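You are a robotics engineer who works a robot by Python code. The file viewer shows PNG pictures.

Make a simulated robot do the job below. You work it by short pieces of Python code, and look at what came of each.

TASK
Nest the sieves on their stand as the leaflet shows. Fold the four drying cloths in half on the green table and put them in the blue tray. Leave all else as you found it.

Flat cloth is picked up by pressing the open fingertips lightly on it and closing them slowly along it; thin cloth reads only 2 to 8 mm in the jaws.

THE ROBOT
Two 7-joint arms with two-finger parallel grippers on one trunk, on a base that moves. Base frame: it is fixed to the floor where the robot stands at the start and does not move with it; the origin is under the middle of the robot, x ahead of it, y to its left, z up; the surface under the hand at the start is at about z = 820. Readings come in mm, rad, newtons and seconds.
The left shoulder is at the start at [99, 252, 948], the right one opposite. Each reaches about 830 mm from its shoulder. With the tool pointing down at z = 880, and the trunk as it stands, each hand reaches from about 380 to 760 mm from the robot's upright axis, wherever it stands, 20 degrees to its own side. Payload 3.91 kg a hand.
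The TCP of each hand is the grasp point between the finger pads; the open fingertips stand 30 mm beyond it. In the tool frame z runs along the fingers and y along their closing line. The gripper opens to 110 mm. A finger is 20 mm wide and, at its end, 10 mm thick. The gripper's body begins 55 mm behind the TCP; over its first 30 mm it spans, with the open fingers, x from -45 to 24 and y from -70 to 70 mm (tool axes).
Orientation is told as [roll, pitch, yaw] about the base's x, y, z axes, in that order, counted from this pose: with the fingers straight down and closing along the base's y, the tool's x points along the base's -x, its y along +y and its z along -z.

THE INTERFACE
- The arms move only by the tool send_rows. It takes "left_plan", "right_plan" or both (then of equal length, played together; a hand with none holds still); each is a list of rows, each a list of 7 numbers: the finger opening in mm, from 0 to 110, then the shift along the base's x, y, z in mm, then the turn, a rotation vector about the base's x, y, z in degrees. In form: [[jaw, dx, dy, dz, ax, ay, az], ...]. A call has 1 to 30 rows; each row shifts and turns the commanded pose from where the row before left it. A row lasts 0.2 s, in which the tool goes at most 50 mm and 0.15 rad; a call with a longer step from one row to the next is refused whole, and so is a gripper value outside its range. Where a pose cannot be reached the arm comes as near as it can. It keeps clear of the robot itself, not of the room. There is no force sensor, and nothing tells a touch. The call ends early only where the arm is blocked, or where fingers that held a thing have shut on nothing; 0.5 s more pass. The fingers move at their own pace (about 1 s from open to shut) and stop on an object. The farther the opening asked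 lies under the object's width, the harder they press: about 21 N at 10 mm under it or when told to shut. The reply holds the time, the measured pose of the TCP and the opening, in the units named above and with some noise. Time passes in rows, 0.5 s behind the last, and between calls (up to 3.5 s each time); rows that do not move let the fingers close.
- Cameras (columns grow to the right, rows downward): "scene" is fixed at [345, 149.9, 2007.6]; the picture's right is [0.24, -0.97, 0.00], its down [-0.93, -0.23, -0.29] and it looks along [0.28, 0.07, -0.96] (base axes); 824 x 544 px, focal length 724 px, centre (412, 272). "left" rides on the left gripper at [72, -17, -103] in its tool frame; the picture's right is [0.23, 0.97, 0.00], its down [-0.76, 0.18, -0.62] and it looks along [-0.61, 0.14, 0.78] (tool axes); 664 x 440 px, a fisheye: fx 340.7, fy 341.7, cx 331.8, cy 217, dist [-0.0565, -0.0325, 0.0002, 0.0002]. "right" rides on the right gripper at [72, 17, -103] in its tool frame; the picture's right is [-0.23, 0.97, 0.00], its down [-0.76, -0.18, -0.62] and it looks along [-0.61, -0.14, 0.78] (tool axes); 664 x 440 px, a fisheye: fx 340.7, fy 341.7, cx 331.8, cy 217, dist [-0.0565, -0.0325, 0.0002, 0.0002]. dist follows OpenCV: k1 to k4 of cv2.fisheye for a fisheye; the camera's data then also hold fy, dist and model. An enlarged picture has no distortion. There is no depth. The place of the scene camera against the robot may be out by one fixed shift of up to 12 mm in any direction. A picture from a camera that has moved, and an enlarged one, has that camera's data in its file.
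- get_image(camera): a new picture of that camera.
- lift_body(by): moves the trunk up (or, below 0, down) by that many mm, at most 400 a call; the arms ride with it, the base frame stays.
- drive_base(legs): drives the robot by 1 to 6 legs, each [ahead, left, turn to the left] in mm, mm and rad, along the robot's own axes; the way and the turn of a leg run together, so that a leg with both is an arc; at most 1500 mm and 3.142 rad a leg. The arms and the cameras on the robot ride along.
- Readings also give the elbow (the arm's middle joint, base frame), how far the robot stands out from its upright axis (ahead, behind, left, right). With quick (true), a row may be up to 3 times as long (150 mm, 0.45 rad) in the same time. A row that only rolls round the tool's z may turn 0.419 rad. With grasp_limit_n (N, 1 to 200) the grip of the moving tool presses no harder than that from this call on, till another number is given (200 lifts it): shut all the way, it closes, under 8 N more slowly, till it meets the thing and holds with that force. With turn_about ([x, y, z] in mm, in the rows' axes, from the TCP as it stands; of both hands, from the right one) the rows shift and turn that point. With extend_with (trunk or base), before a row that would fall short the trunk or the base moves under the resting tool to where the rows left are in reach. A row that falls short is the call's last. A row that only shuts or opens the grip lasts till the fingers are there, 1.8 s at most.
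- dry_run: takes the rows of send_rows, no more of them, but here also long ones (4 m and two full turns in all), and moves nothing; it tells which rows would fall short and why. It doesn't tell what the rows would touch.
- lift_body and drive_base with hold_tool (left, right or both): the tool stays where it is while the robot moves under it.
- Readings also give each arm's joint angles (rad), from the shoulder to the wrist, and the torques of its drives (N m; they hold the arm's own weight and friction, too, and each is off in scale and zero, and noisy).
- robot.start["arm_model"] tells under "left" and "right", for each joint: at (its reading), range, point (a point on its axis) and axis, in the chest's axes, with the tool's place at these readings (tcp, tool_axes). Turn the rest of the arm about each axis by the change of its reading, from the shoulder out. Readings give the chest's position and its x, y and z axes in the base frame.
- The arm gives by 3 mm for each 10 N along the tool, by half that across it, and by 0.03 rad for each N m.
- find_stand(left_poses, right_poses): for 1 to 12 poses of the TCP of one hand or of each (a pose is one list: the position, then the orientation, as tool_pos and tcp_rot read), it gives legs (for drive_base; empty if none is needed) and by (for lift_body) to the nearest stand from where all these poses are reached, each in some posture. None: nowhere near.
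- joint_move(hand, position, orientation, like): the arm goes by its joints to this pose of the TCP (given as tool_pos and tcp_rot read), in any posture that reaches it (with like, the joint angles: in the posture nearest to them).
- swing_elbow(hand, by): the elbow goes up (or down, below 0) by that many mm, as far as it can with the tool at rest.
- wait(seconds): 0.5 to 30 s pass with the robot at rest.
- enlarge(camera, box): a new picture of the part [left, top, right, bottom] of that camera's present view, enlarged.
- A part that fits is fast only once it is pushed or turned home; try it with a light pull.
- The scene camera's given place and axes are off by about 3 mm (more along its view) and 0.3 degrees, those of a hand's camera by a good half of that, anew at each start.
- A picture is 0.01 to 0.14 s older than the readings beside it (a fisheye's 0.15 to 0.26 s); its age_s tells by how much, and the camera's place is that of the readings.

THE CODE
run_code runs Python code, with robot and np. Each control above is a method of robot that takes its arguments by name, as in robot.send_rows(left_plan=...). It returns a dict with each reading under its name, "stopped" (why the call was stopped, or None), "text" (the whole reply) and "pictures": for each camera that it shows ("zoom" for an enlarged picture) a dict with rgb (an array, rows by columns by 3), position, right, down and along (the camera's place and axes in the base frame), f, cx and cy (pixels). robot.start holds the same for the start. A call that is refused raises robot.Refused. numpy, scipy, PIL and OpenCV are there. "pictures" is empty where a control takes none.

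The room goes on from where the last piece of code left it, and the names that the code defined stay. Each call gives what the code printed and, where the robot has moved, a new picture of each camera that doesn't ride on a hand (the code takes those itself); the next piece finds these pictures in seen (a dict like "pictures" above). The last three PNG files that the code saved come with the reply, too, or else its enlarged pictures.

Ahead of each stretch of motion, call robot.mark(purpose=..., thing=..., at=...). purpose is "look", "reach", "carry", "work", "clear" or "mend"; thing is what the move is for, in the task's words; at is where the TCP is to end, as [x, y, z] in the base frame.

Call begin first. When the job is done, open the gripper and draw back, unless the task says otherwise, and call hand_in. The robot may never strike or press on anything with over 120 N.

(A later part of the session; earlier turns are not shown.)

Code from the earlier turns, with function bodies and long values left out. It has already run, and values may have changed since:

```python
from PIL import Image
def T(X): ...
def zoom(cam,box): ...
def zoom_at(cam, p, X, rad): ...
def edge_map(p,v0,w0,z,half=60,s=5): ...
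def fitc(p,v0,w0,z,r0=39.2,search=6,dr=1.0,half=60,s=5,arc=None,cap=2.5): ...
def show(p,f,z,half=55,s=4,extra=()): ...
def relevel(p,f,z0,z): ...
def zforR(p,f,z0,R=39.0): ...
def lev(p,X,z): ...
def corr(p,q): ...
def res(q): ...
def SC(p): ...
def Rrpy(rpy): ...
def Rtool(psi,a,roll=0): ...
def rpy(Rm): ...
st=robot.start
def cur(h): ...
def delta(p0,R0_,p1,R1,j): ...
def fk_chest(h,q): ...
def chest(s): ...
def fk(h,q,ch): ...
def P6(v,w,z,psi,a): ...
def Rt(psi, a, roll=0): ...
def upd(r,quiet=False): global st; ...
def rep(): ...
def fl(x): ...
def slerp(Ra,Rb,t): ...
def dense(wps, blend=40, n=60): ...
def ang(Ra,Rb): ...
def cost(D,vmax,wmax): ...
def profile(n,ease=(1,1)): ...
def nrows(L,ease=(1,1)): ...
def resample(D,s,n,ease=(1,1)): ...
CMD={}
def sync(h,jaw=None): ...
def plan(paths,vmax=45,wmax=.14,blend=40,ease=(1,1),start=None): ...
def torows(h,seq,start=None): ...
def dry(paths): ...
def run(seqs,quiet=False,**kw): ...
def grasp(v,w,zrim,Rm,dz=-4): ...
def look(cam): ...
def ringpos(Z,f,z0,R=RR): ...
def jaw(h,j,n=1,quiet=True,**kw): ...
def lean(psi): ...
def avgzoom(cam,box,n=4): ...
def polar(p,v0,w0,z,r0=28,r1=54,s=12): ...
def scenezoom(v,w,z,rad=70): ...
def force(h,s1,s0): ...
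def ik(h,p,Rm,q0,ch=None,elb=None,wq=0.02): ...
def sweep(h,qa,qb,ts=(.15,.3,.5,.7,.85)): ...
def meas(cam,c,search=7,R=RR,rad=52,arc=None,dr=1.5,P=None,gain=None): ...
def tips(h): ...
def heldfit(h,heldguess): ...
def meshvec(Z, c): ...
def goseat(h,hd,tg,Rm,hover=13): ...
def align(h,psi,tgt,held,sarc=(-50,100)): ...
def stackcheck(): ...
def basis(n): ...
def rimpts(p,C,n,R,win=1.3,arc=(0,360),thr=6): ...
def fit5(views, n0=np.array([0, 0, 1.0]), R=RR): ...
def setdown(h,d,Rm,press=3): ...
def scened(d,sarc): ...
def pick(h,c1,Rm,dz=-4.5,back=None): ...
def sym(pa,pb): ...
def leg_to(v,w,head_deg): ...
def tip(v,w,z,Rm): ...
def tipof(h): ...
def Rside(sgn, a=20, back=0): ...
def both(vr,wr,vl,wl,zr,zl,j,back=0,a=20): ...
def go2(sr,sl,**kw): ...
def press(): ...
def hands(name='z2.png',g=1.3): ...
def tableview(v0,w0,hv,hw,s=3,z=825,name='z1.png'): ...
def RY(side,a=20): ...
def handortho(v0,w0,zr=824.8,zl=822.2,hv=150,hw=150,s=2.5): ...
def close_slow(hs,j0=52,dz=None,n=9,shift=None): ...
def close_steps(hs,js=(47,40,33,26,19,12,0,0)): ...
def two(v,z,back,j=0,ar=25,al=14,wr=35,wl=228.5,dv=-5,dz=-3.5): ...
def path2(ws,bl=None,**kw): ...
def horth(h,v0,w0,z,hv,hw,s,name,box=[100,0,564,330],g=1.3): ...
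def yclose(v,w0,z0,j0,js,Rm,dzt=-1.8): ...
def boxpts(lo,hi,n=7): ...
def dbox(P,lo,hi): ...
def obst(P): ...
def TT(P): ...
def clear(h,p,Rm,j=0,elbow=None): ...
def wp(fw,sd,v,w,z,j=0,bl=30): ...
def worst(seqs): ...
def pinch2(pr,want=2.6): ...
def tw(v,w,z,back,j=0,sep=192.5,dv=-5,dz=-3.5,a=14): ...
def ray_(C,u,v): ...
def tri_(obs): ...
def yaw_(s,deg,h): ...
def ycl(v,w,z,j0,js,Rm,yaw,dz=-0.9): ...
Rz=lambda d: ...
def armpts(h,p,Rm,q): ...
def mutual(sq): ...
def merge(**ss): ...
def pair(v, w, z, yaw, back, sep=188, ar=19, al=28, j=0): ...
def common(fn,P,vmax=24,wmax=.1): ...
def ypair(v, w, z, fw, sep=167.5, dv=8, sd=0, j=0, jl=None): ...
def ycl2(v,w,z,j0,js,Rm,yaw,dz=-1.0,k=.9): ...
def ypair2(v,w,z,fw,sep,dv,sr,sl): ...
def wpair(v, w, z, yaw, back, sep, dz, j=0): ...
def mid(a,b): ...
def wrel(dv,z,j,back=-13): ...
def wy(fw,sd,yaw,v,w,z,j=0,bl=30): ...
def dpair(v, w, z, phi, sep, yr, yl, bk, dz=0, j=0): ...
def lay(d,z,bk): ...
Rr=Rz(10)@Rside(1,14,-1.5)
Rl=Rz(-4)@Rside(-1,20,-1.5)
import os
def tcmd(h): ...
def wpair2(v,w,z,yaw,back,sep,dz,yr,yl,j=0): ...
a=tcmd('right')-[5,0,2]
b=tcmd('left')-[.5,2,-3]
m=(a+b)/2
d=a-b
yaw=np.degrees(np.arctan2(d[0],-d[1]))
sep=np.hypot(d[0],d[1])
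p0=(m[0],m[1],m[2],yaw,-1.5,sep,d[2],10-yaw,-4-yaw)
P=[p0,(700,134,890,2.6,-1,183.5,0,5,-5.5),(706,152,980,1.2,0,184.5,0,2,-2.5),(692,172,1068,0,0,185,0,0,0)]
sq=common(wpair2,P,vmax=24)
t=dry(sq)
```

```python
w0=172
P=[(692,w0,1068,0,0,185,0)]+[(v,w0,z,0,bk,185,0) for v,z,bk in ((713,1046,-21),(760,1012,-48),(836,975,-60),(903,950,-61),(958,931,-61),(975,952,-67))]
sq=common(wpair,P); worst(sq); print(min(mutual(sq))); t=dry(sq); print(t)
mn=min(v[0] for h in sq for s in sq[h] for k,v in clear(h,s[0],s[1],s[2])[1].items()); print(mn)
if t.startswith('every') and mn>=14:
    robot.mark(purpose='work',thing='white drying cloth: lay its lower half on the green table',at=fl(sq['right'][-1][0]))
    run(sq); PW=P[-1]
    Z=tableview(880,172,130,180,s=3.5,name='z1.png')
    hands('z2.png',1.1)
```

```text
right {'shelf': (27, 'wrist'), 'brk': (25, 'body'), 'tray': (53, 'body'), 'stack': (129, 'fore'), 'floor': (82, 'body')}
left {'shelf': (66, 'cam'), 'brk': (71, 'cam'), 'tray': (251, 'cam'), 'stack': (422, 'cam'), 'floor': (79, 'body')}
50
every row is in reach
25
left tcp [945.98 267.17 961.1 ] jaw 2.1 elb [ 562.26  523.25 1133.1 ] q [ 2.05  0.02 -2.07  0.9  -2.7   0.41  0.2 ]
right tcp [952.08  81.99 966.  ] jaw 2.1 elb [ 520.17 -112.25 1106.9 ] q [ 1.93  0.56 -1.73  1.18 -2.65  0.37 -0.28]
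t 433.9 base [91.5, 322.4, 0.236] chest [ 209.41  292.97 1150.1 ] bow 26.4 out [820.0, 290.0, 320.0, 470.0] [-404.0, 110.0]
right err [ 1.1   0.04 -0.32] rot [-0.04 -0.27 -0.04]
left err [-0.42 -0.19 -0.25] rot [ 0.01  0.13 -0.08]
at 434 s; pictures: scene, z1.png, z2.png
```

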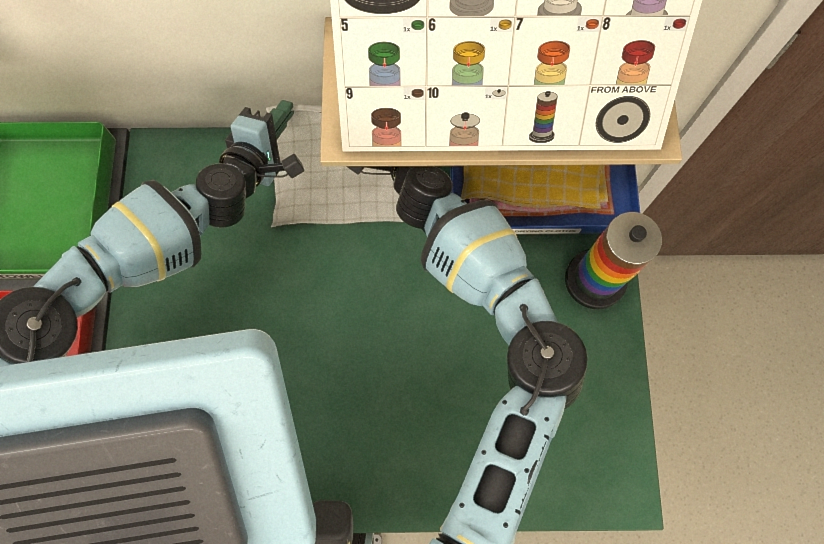

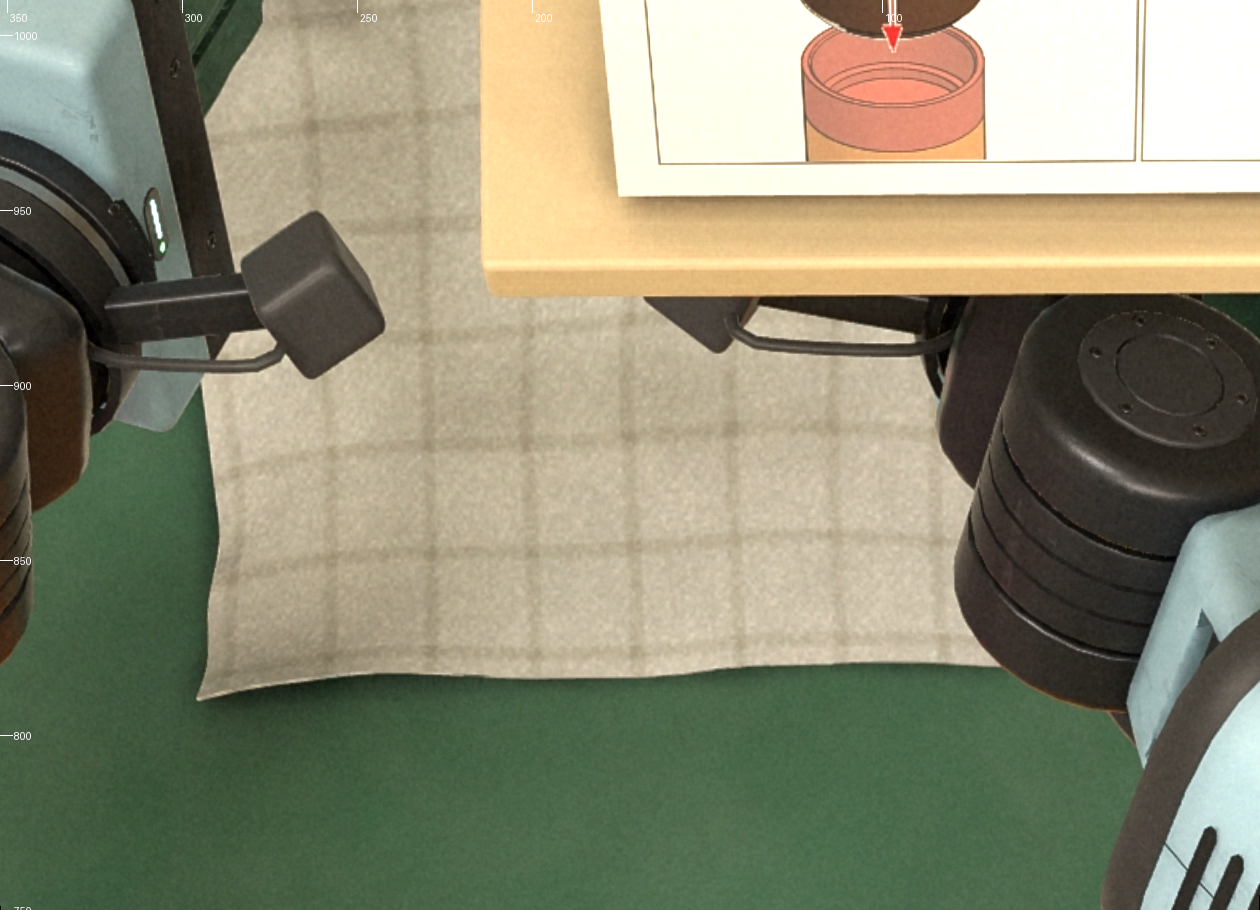

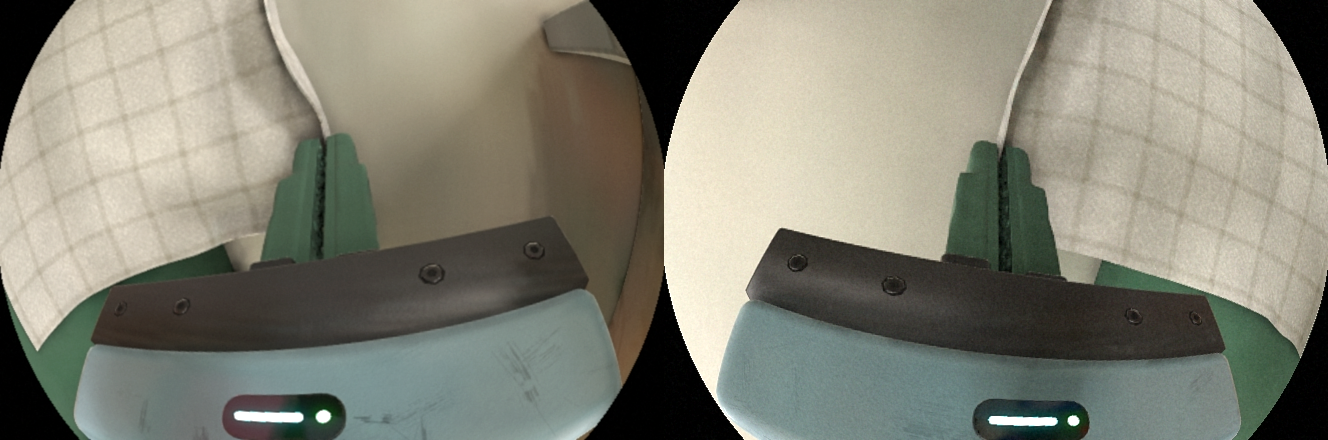

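```python
Zr=horth('right',880,70,825,90,70,6,'z1.png',box=[0,130,290,400],g=1.0)
Zl=horth('left',880,270,822,90,70,6,'z3.png',box=[380,130,664,400],g=1.0)
Image.fromarray(np.hstack([np.array(Image.open('z3.png')),np.array(Image.open('z1.png'))])).save('z2.png')
os.remove('z1.png'); os.remove('z3.png')
print(T(np.array(Zr['position'])),T(np.array(Zl['position'])))
```

```text
[ 850.69  126.86 1027.1 ] [ 841.72  235.08 1024.4 ]
at 434 s; pictures: z2.png
```

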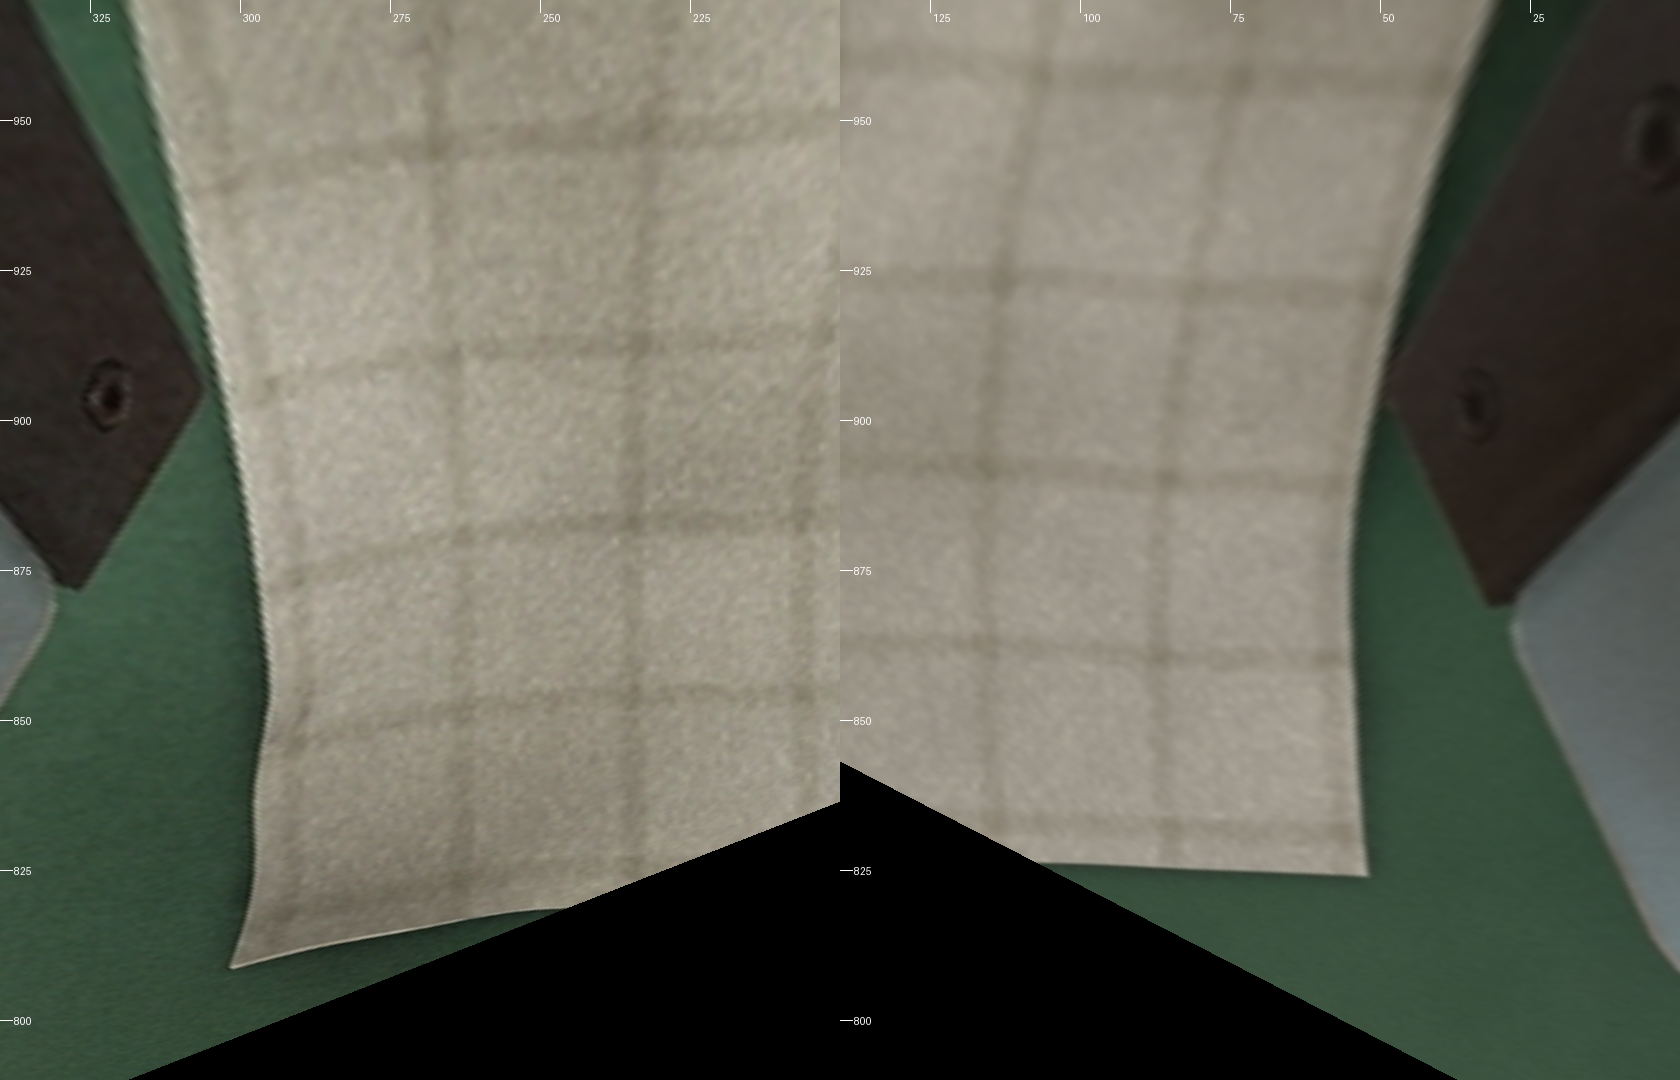

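```python
P=[PW,(964,173,914,0,-60,185,0),(934,177,890,0,-47,185,0),(880,181,867,0,-33,185,0),(840,183,832,0,-14,185,0)]
sq=common(wpair,P,vmax=22); worst(sq); print(min(mutual(sq))); t=dry(sq); print(t)
mn=min(v[0] for h in sq for s in sq[h] for k,v in clear(h,s[0],s[1],s[2])[1].items()); print(mn)
if t.startswith('every') and mn>=14:
    robot.mark(purpose='work',thing='white drying cloth: fold it in half',at=fl(sq['right'][-1][0]))
    run(sq); PW=P[-1]
    Zr=horth('right',875,105,828,90,75,5.5,'z1.png',box=[100,0,564,300],g=1.0)
    Zl=horth('left',875,255,825,90,75,5.5,'z3.png',box=[100,0,564,300],g=1.0)
    Image.fromarray(np.hstack([np.array(Image.open('z3.png')),np.array(Image.open('z1.png'))])).save('z2.png')
    os.remove('z3.png')
    Z=tableview(880,172,110,180,s=3.5,name='z1.png')
```

```text
right {'shelf': (17, 'wrist'), 'brk': (30, 'body'), 'tray': (43, 'body'), 'stack': (131, 'fore'), 'floor': (63, 'body')}
left {'shelf': (79, 'cam'), 'brk': (73, 'cam'), 'tray': (245, 'cam'), 'stack': (439, 'cam'), 'floor': (57, 'body')}
50
every row is in reach
17
left tcp [831.94 277.98 859.9 ] jaw 2.1 elb [ 560.73  534.96 1116.  ] q [ 1.98  0.06 -1.91  0.87 -1.28  0.86 -0.86]
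right tcp [838.33  92.31 865.3 ] jaw 2.1 elb [ 533.09  -89.59 1137.1 ] q [ 2.05  0.48 -1.95  1.1  -1.29  0.91 -1.06]
t 436.7 base [91.5, 322.4, 0.236] chest [ 208.76  293.24 1150.9 ] bow 26.3 out [720.0, 290.0, 320.0, 460.0] [-404.0, 110.0]
right err [ 0.95 -0.63  0.71] rot [-0.06  0.01  0.06]
left err [-0.91 -0.38  0.23] rot [-0.19 -0.17  0.08]
at 437 s; pictures: scene, z2.png, z1.png
```

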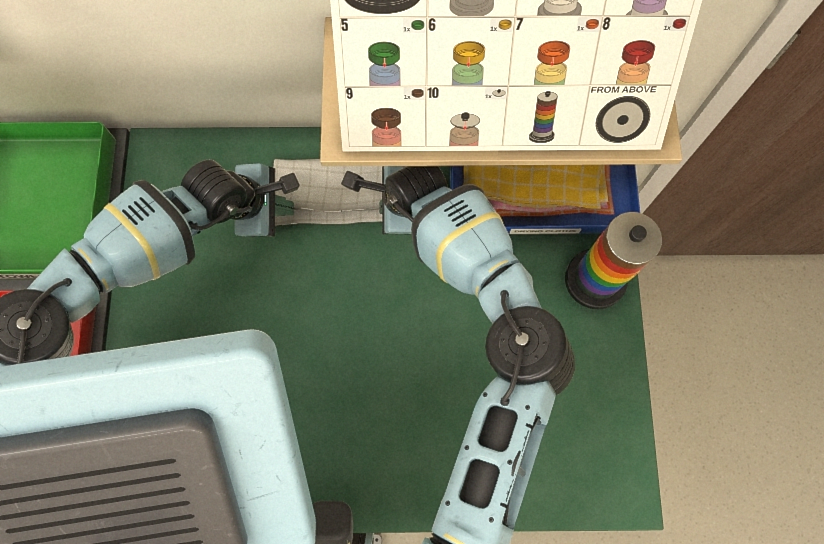

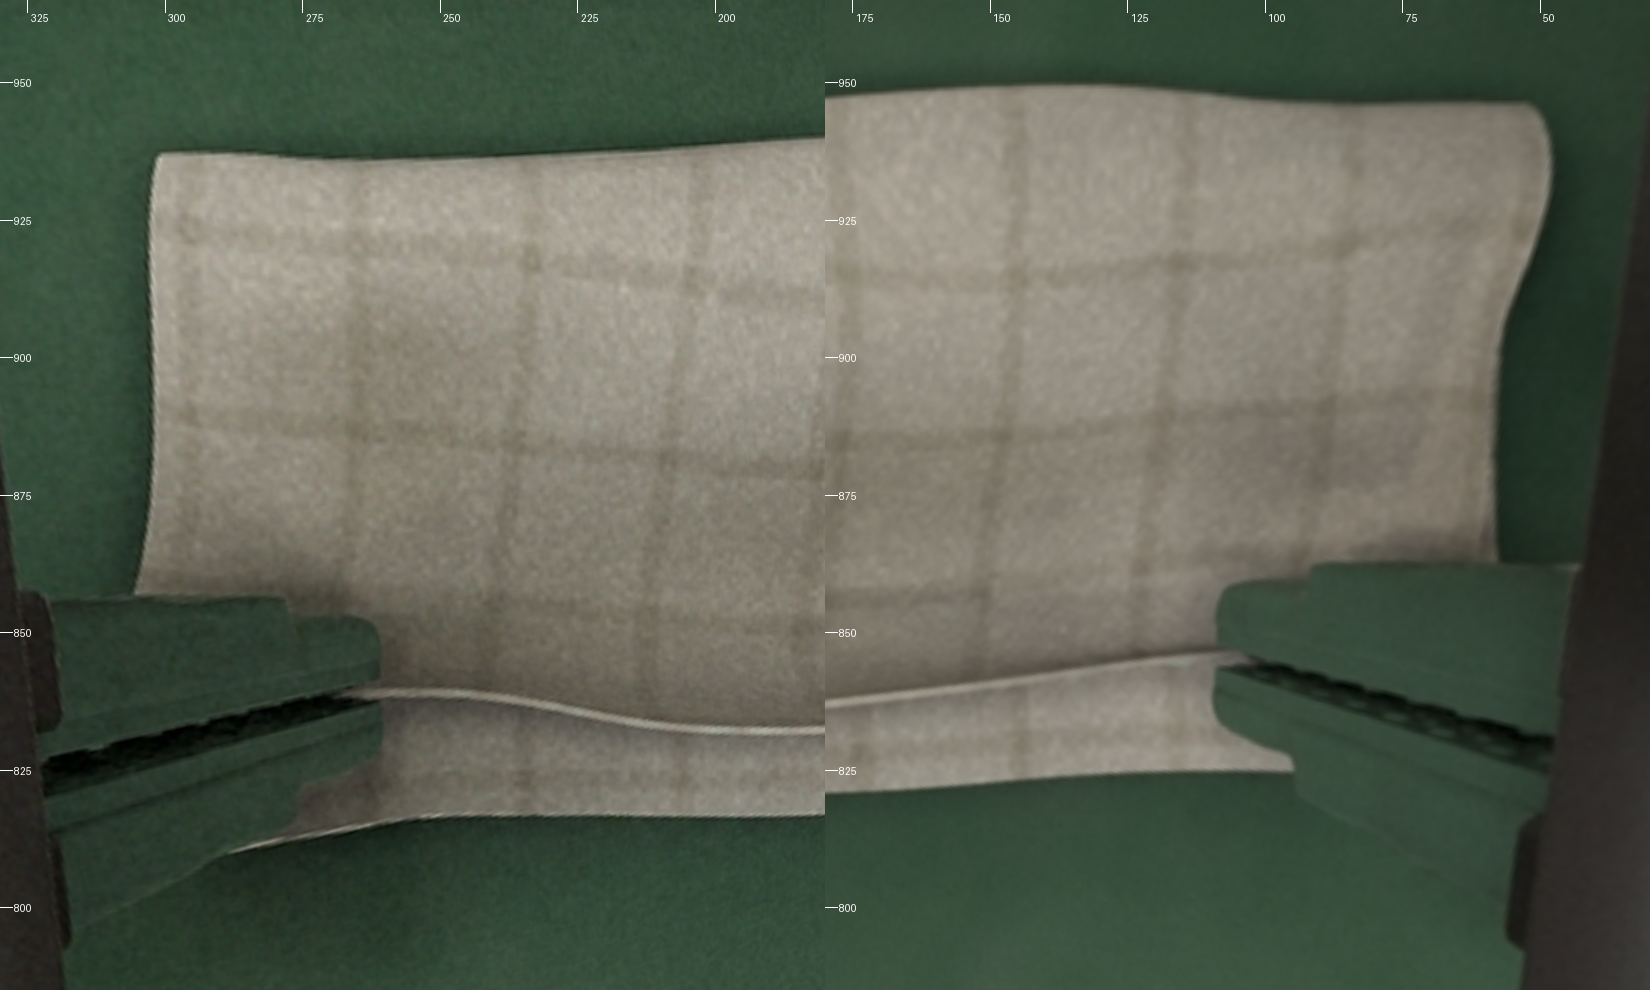

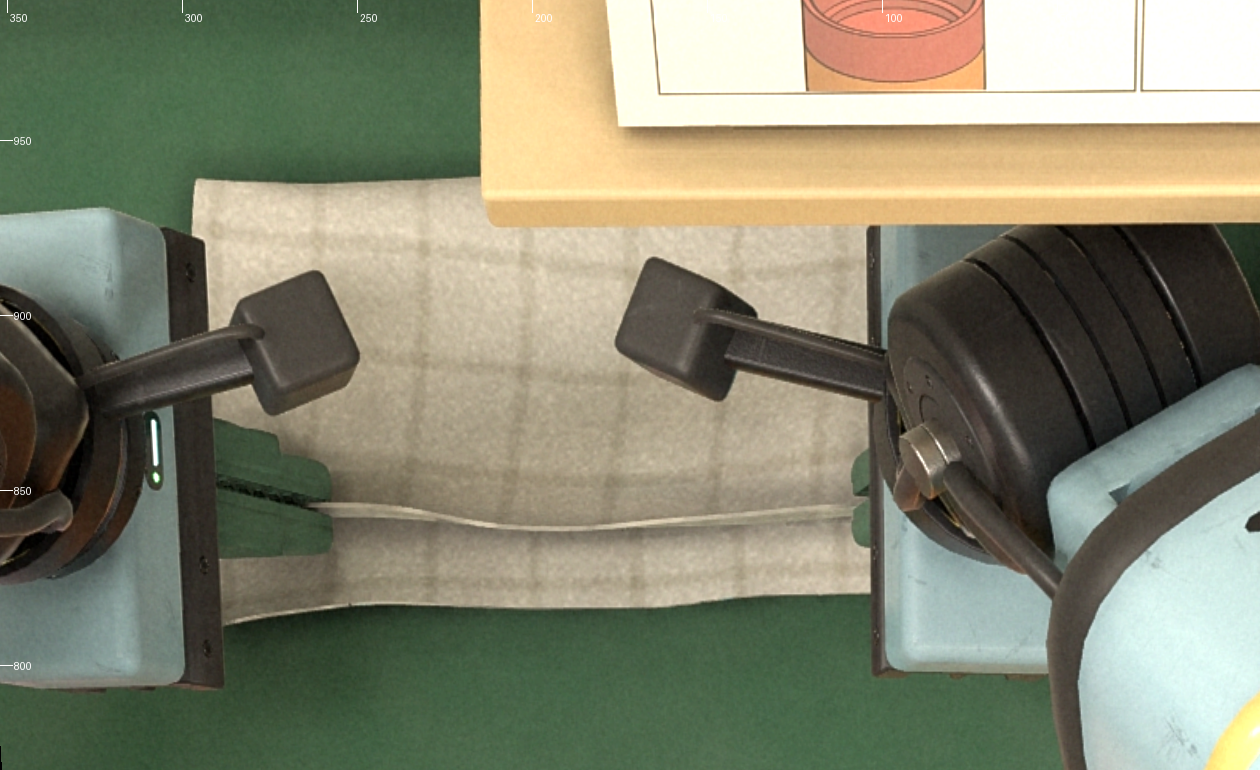

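```python
rel=[wpair(840,183,832,0,-14,185,0,14)]+[wpair(840-d,183,z,0,-14,185,0,j) for d,z,j in zip((10,16,26,36,46,54,58),(831,829,825.8,825.6,826,836,848),(24,28,30,32,32,32,32))]
r1=[x[0] for x in rel]; l1=[x[1] for x in rel]
Ar=r1[-1][1]; Al=l1[-1][1]
Rh=RY(-4,28); Rp=Rside(-1,14,-10)
Rm_=Rz(-45)@Rside(1,16,-20)
s2=plan({'right':[(tip(800,80,856,slerp(Ar,Rh,.45)),slerp(Ar,Rh,.45),40,20),(tip(862,66,854,Rh),Rh,44,20)],
         'left':[(tip(750,310,900,slerp(Al,Rp,.3)),slerp(Al,Rp,.3),50,40),(tip(640,450,970,Rp),Rp,80,30)]},vmax=40,wmax=.145,ease=(0,1),start={'right':r1[-1],'left':l1[-1]})
sq={'right':r1+list(s2['right']),'left':l1+list(s2['left'])}
print(len(sq['left'])); worst(sq); print(mutual(sq)); print(dry(sq))
print([clear('right',s[0],s[1],s[2])[1]['shelf'][0] for s in sq['right']])
```

```text
21
right {'shelf': (17, 'wrist'), 'brk': (55, 'cam'), 'tray': (40, 'body'), 'stack': (133, 'fore'), 'floor': (56, 'body')}
left {'shelf': (92, 'cam'), 'brk': (112, 'cam'), 'tray': (247, 'cam'), 'stack': (434, 'cam'), 'floor': (51, 'body')}
[50, 50, 50, 50, 50, 50, 50, 50, 64, 81, 101, 126, 155, 181, 196, 215, 237, 254, 272, 285, 290]
every row is in reach
[22, 23, 26, 32, 35, 39, 35, 29, 31, 32, 34, 35, 36, 35, 33, 30, 26, 23, 20, 18, 17]
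at 437 s; pictures: scene
```

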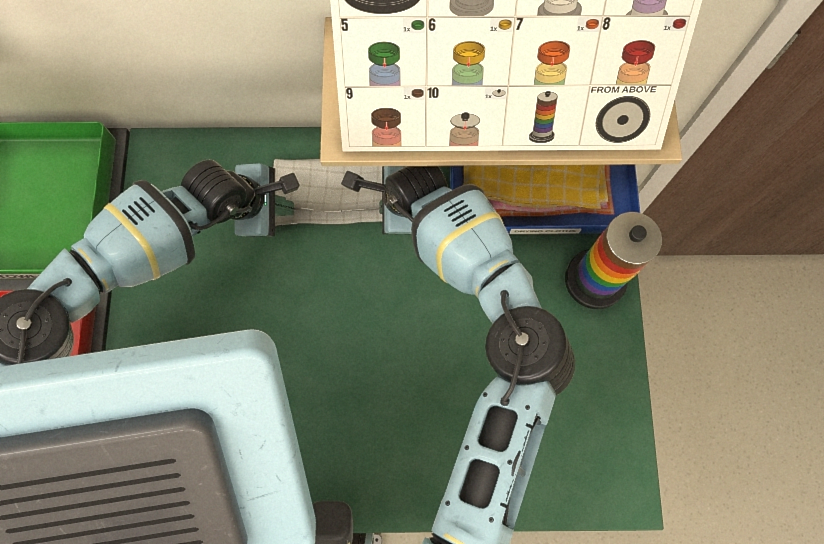

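```python
robot.mark(purpose='clear',thing='white drying cloth: let go of the folded hem',at=fl(r1[-1][0]))
run({'right':r1,'left':l1})
Zr=horth('right',875,105,827,90,75,5.5,'z1.png',box=[130,0,664,330],g=1.0)
Zl=horth('left',875,255,824,90,75,5.5,'z3.png',box=[0,0,534,330],g=1.0)
Image.fromarray(np.hstack([np.array(Image.open('z3.png')),np.array(Image.open('z1.png'))])).save('z2.png')
os.remove('z3.png'); os.remove('z1.png')
```

```text
left tcp [774.1  278.19 875.1 ] jaw 32.4 elb [ 560.29  577.31 1156.1 ] q [ 2.11  0.18 -2.01  1.28 -1.4   0.76 -0.55]
right tcp [780.02  93.15 880.8 ] jaw 32.2 elb [ 509.98 -133.42 1168.8 ] q [ 2.18  0.62 -2.06  1.47 -1.39  0.84 -0.83]
t 439.1 base [91.5, 322.4, 0.236] chest [ 208.88  293.31 1150.2 ] bow 26.3 out [660.0, 290.0, 360.0, 500.0] [-404.0, 110.0]
right err [0.65 0.2  0.21] rot [-0.05 -0.22  0.01]
left err [-0.76 -0.18 -0.57] rot [-0.12 -0.27  0.11]
at 439 s; pictures: scene, z2.png
```

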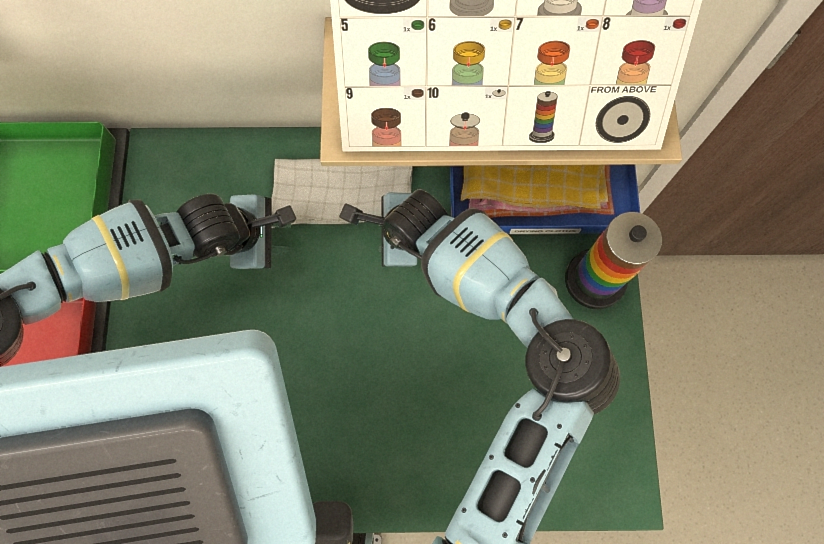

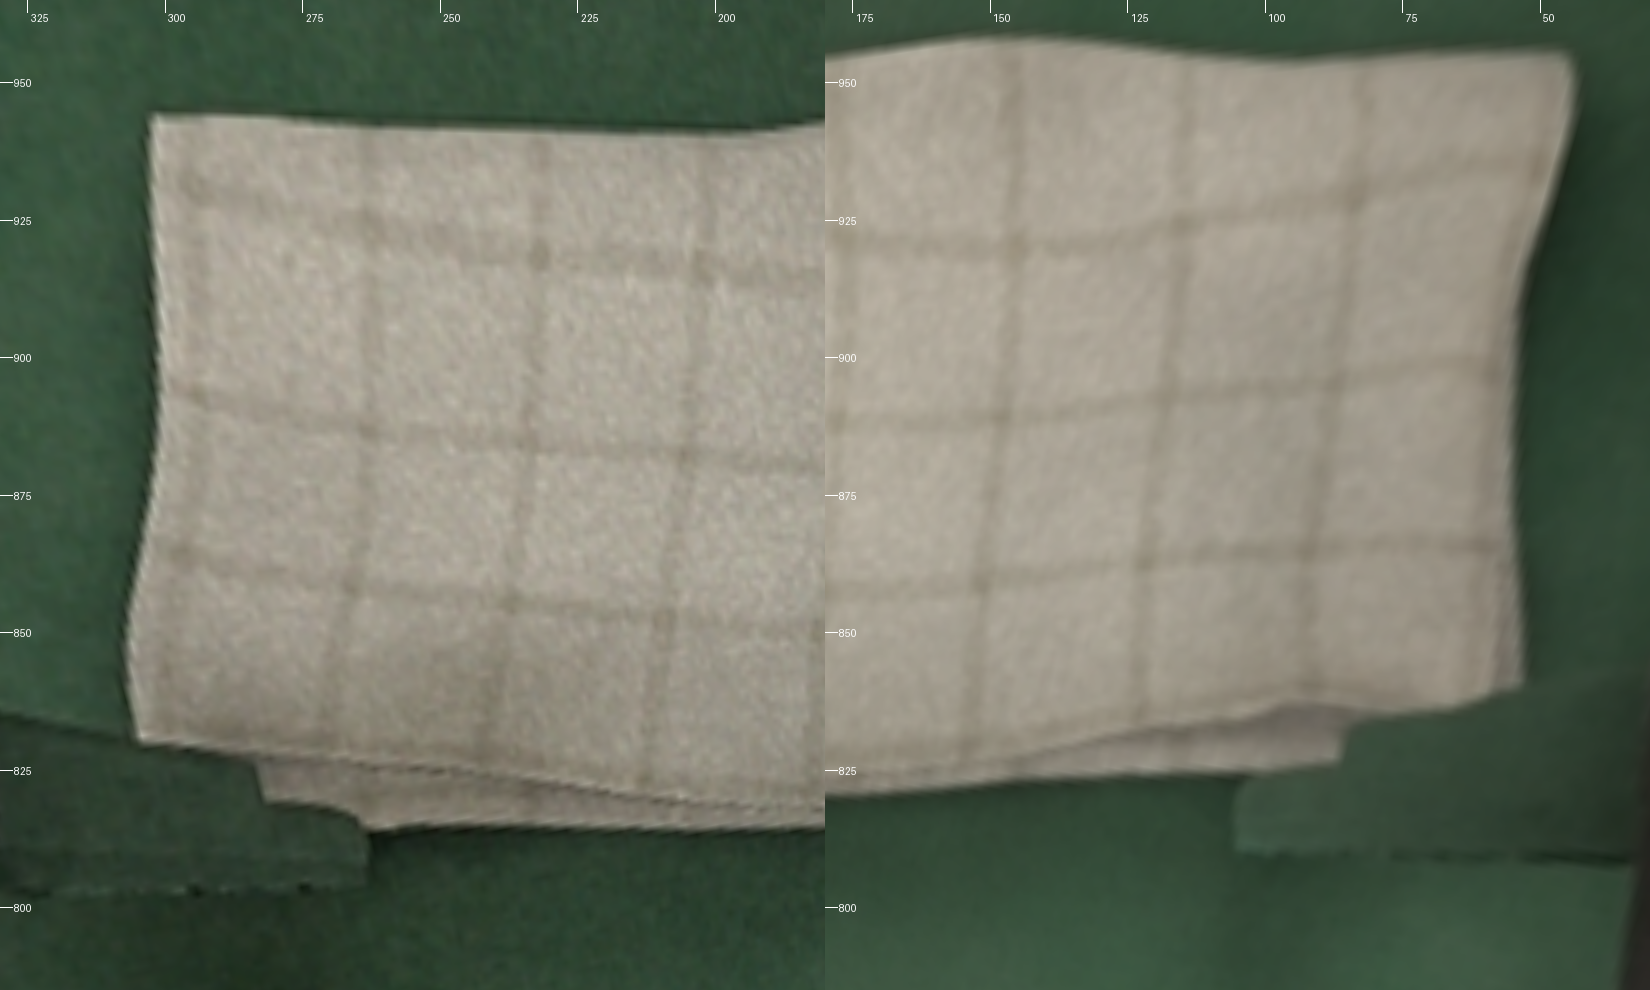

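```python
Rh=RY(-4,31)
sq=plan({'right':[(tip(800,80,855,slerp(Ar,Rh,.45)),slerp(Ar,Rh,.45),38,20),(tip(860,68,853,Rh),Rh,42,20)],
         'left':[(tip(750,310,900,slerp(Al,Rp,.3)),slerp(Al,Rp,.3),50,40),(tip(640,450,970,Rp),Rp,80,30)]},vmax=40,wmax=.145)
worst(sq); print(min(mutual(sq))); t=dry(sq); print(t)
mn=min(v[0] for h in sq for s in sq[h] for k,v in clear(h,s[0],s[1],s[2])[1].items()); print(mn)
if t.startswith('every') and mn>=14:
    robot.mark(purpose='reach',thing='folded white drying cloth: its right edge',at=fl(sq['right'][-1][0]))
    run(sq); s_free=st
    Zr=horth('right',885,75,825,75,65,7,'z2.png',box=[150,0,514,280],g=1.0)
    Z=tableview(880,172,110,180,s=3.5,name='z1.png')
    print(T(np.array(Zr['position'])))
```

```text
right {'shelf': (28, 'wrist'), 'brk': (62, 'cam'), 'tray': (37, 'body'), 'stack': (132, 'fore'), 'floor': (77, 'body')}
left {'shelf': (93, 'cam'), 'brk': (147, 'cam'), 'tray': (267, 'cam'), 'stack': (438, 'cam'), 'floor': (81, 'body')}
56
every row is in reach
28
left tcp [ 634.23  447.75 1000.7 ] jaw 79.0 elb [ 459.41  757.83 1257.1 ] q [ 2.56  0.77 -2.07  2.07 -1.37  1.   -0.39]
right tcp [853.72  66.25 884.2 ] jaw 41.3 elb [ 523.72 -105.81 1172.  ] q [ 2.19  0.53 -2.15  1.34 -1.76  0.71  1.02]
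t 442.0 base [91.5, 322.4, 0.236] chest [ 209.1   293.36 1149.8 ] bow 26.4 out [720.0, 290.0, 540.0, 480.0] [-404.0, 110.0]
right err [0.6  0.41 0.41] rot [0.12 0.06 0.01]
left err [-0.29  0.2  -0.35] rot [-0.02 -0.3   0.01]
[ 863.19   40.01 1008.1 ]
at 442 s; pictures: scene, z2.png, z1.png
```

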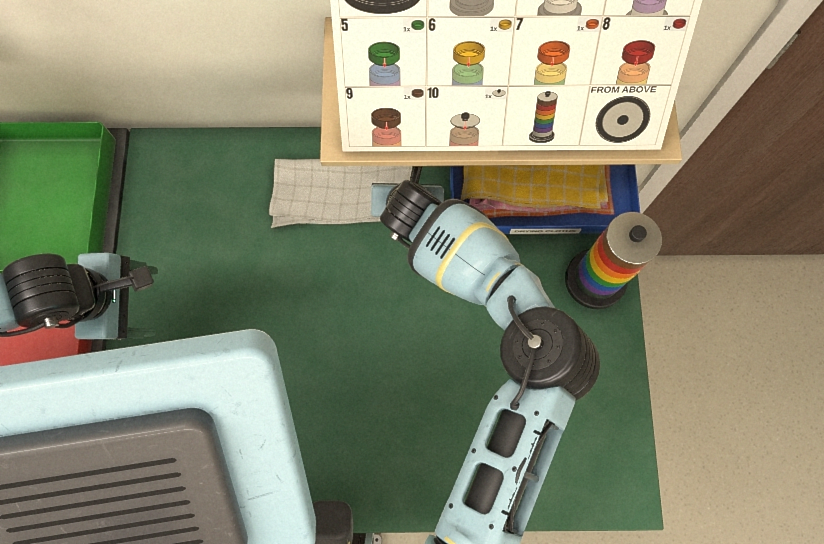

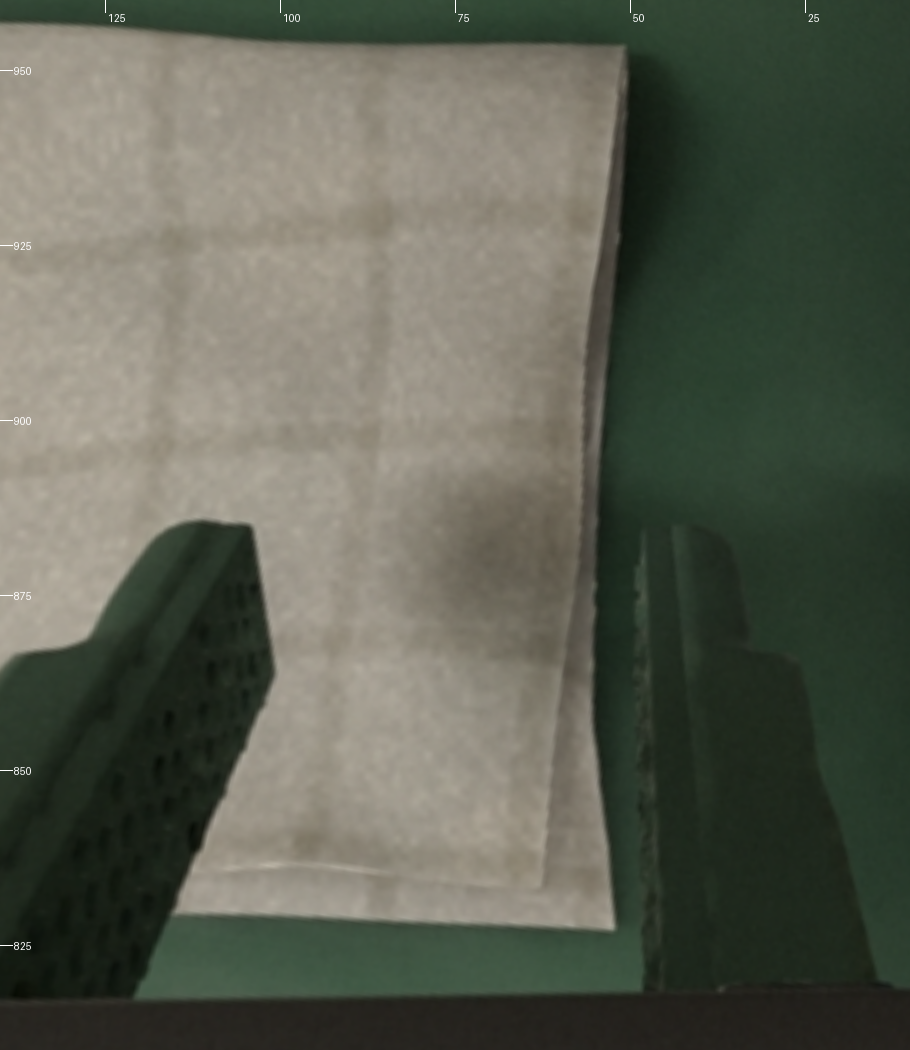

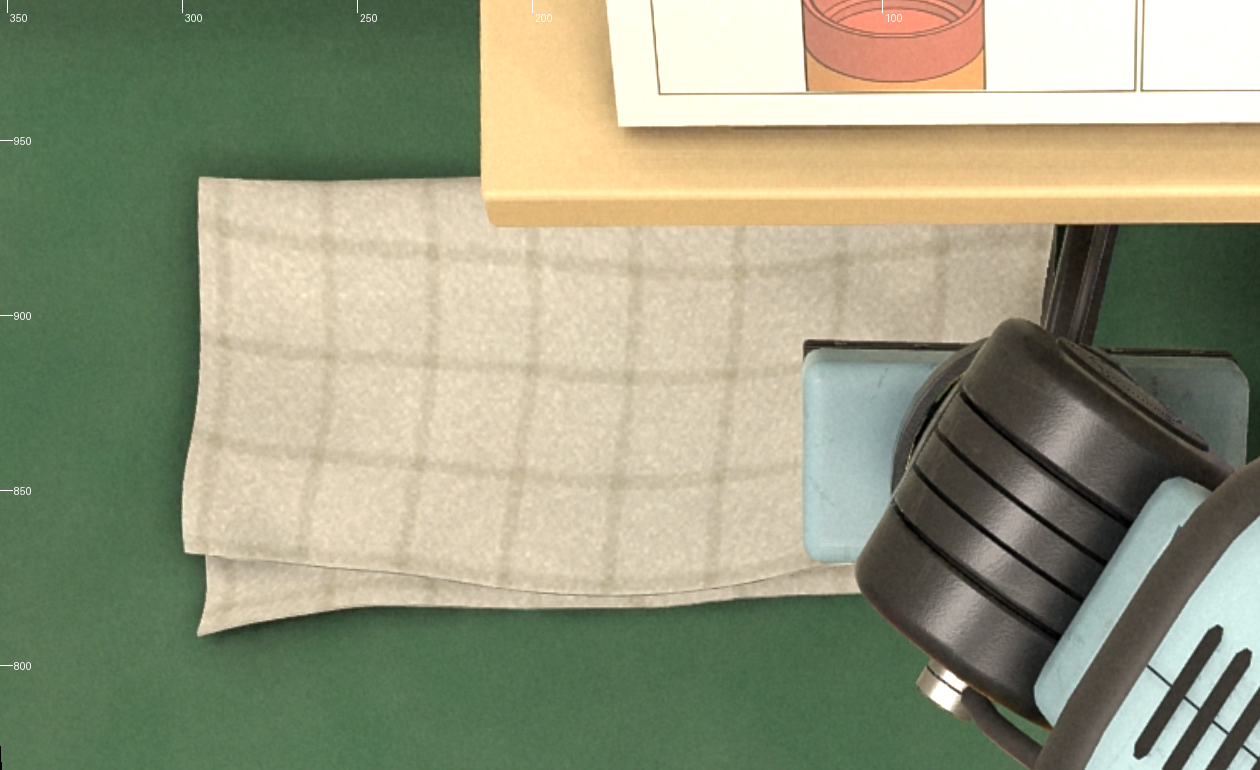

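```python
Ry=RY(-6.5,17); py=(873.5,69.5)
sq={'right':[(tip(864,68.5,846,RY(-4.6,28)),RY(-4.6,28),39),(tip(870,69,835,RY(-5.6,22)),RY(-5.6,22),37),(tip(873,69.5,826,Ry),Ry,37),(tip(*py,821.2,Ry),Ry,37)]}
worst(sq); t=dry(sq); print(t)
y=T(Ry[:,1]); print('tool y in table',y)
mn=min(v[0] for h in sq for s in sq[h] for k,v in clear(h,s[0],s[1],s[2])[1].items()); print(mn)
if t.startswith('every') and mn>=14:
    robot.mark(purpose='reach',thing='folded white drying cloth: both layers at its right edge',at=fl(sq['right'][-1][0]))
    run(sq,quiet=True); o=press()
    Zr=horth('right',885,70,823,40,45,10,'z2.png',box=[220,60,450,260],g=1.1)
    b=zoom('right',[230,90,440,230])['rgb']; Image.fromarray(np.clip(b*1.3,0,255).astype(np.uint8)).save('z1.png')
```

```text
right {'shelf': (23, 'wrist'), 'brk': (55, 'wrist'), 'tray': (15, 'body'), 'stack': (138, 'fore'), 'floor': (58, 'body')}
every row is in reach
tool y in table [-0.   -0.99 -0.11]
15
right tip [873.6   69.56 824.58] pressed 3.4 force [2.88 2.08 2.01] jaw 38.2
left tip [639.43 450.05 969.77] pressed -0.2 force [ 3.   -2.68 -3.32] jaw 79.0
at 443 s; pictures: scene, z2.png, z1.png
```

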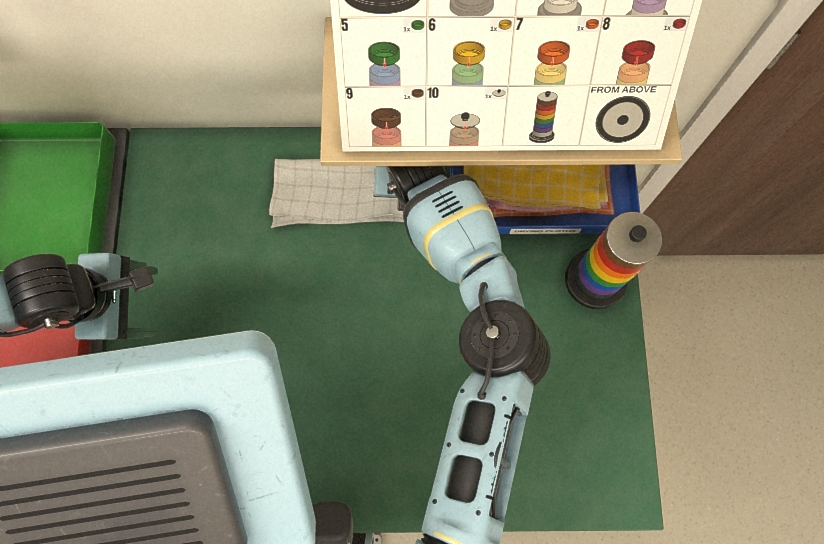

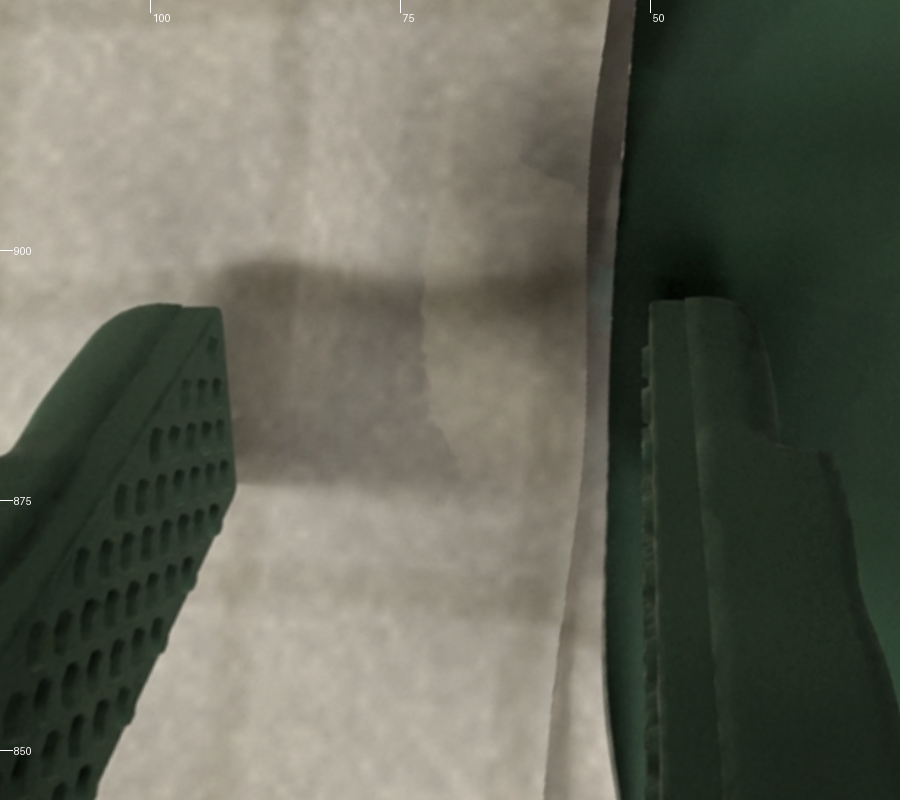

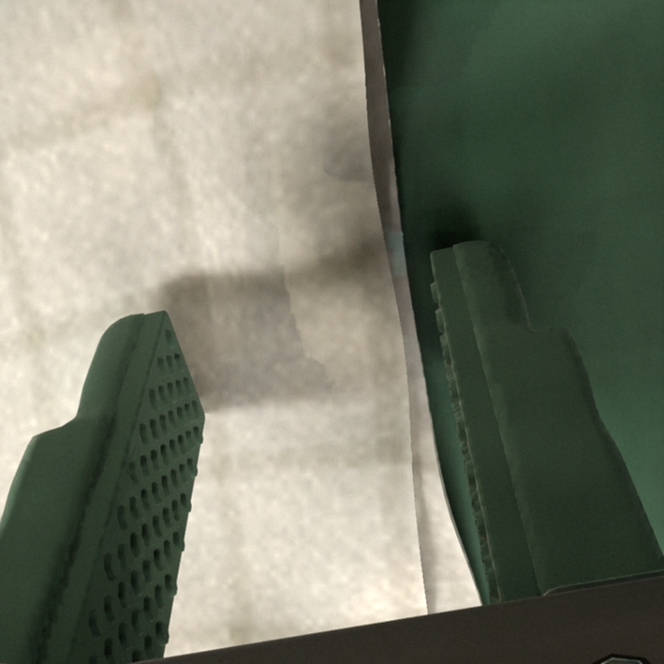

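```python
rows=[]
for j,sd in zip((33,29,25,21,17,12,7,0,0),(-7.2,-8,-8.7,-9,-9,-9,-9,-9,-9)):
    Rm=RY(sd,17); d=(38-max(j,22))/2*.85+max(22-j,0)*.25
    rows.append((tip(py[0],py[1]-d,821.2-.4*min(1,(38-j)/15),Rm),Rm,j))
sq={'right':rows}; worst(sq)
mn=min(v[0] for s in rows for k,v in clear('right',s[0],s[1],s[2])[1].items()); print(mn)
if mn>=8:
    robot.mark(purpose='reach',thing='folded white drying cloth: pinch both layers',at=fl(rows[-1][0]))
    run(sq,quiet=True); o=press()
    Zr=horth('right',885,70,825,70,60,7,'z2.png',box=[170,0,500,270],g=1.1)
    b=zoom('right',[230,70,420,230])['rgb']; Image.fromarray(np.clip(b*1.3,0,255).astype(np.uint8)).save('z1.png')
```

```text
right {'shelf': (32, 'fore'), 'brk': (59, 'wrist'), 'tray': (11, 'body'), 'stack': (138, 'fore'), 'floor': (54, 'body')}
11
right tip [873.37  57.98 824.28] pressed 3.5 force [1.06 2.65 4.64] jaw 4.8
left tip [639.26 450.19 970.27] pressed 0.3 force [ 1.35 -0.77 -0.96] jaw 79.0
at 445 s; pictures: scene, z2.png, z1.png
```

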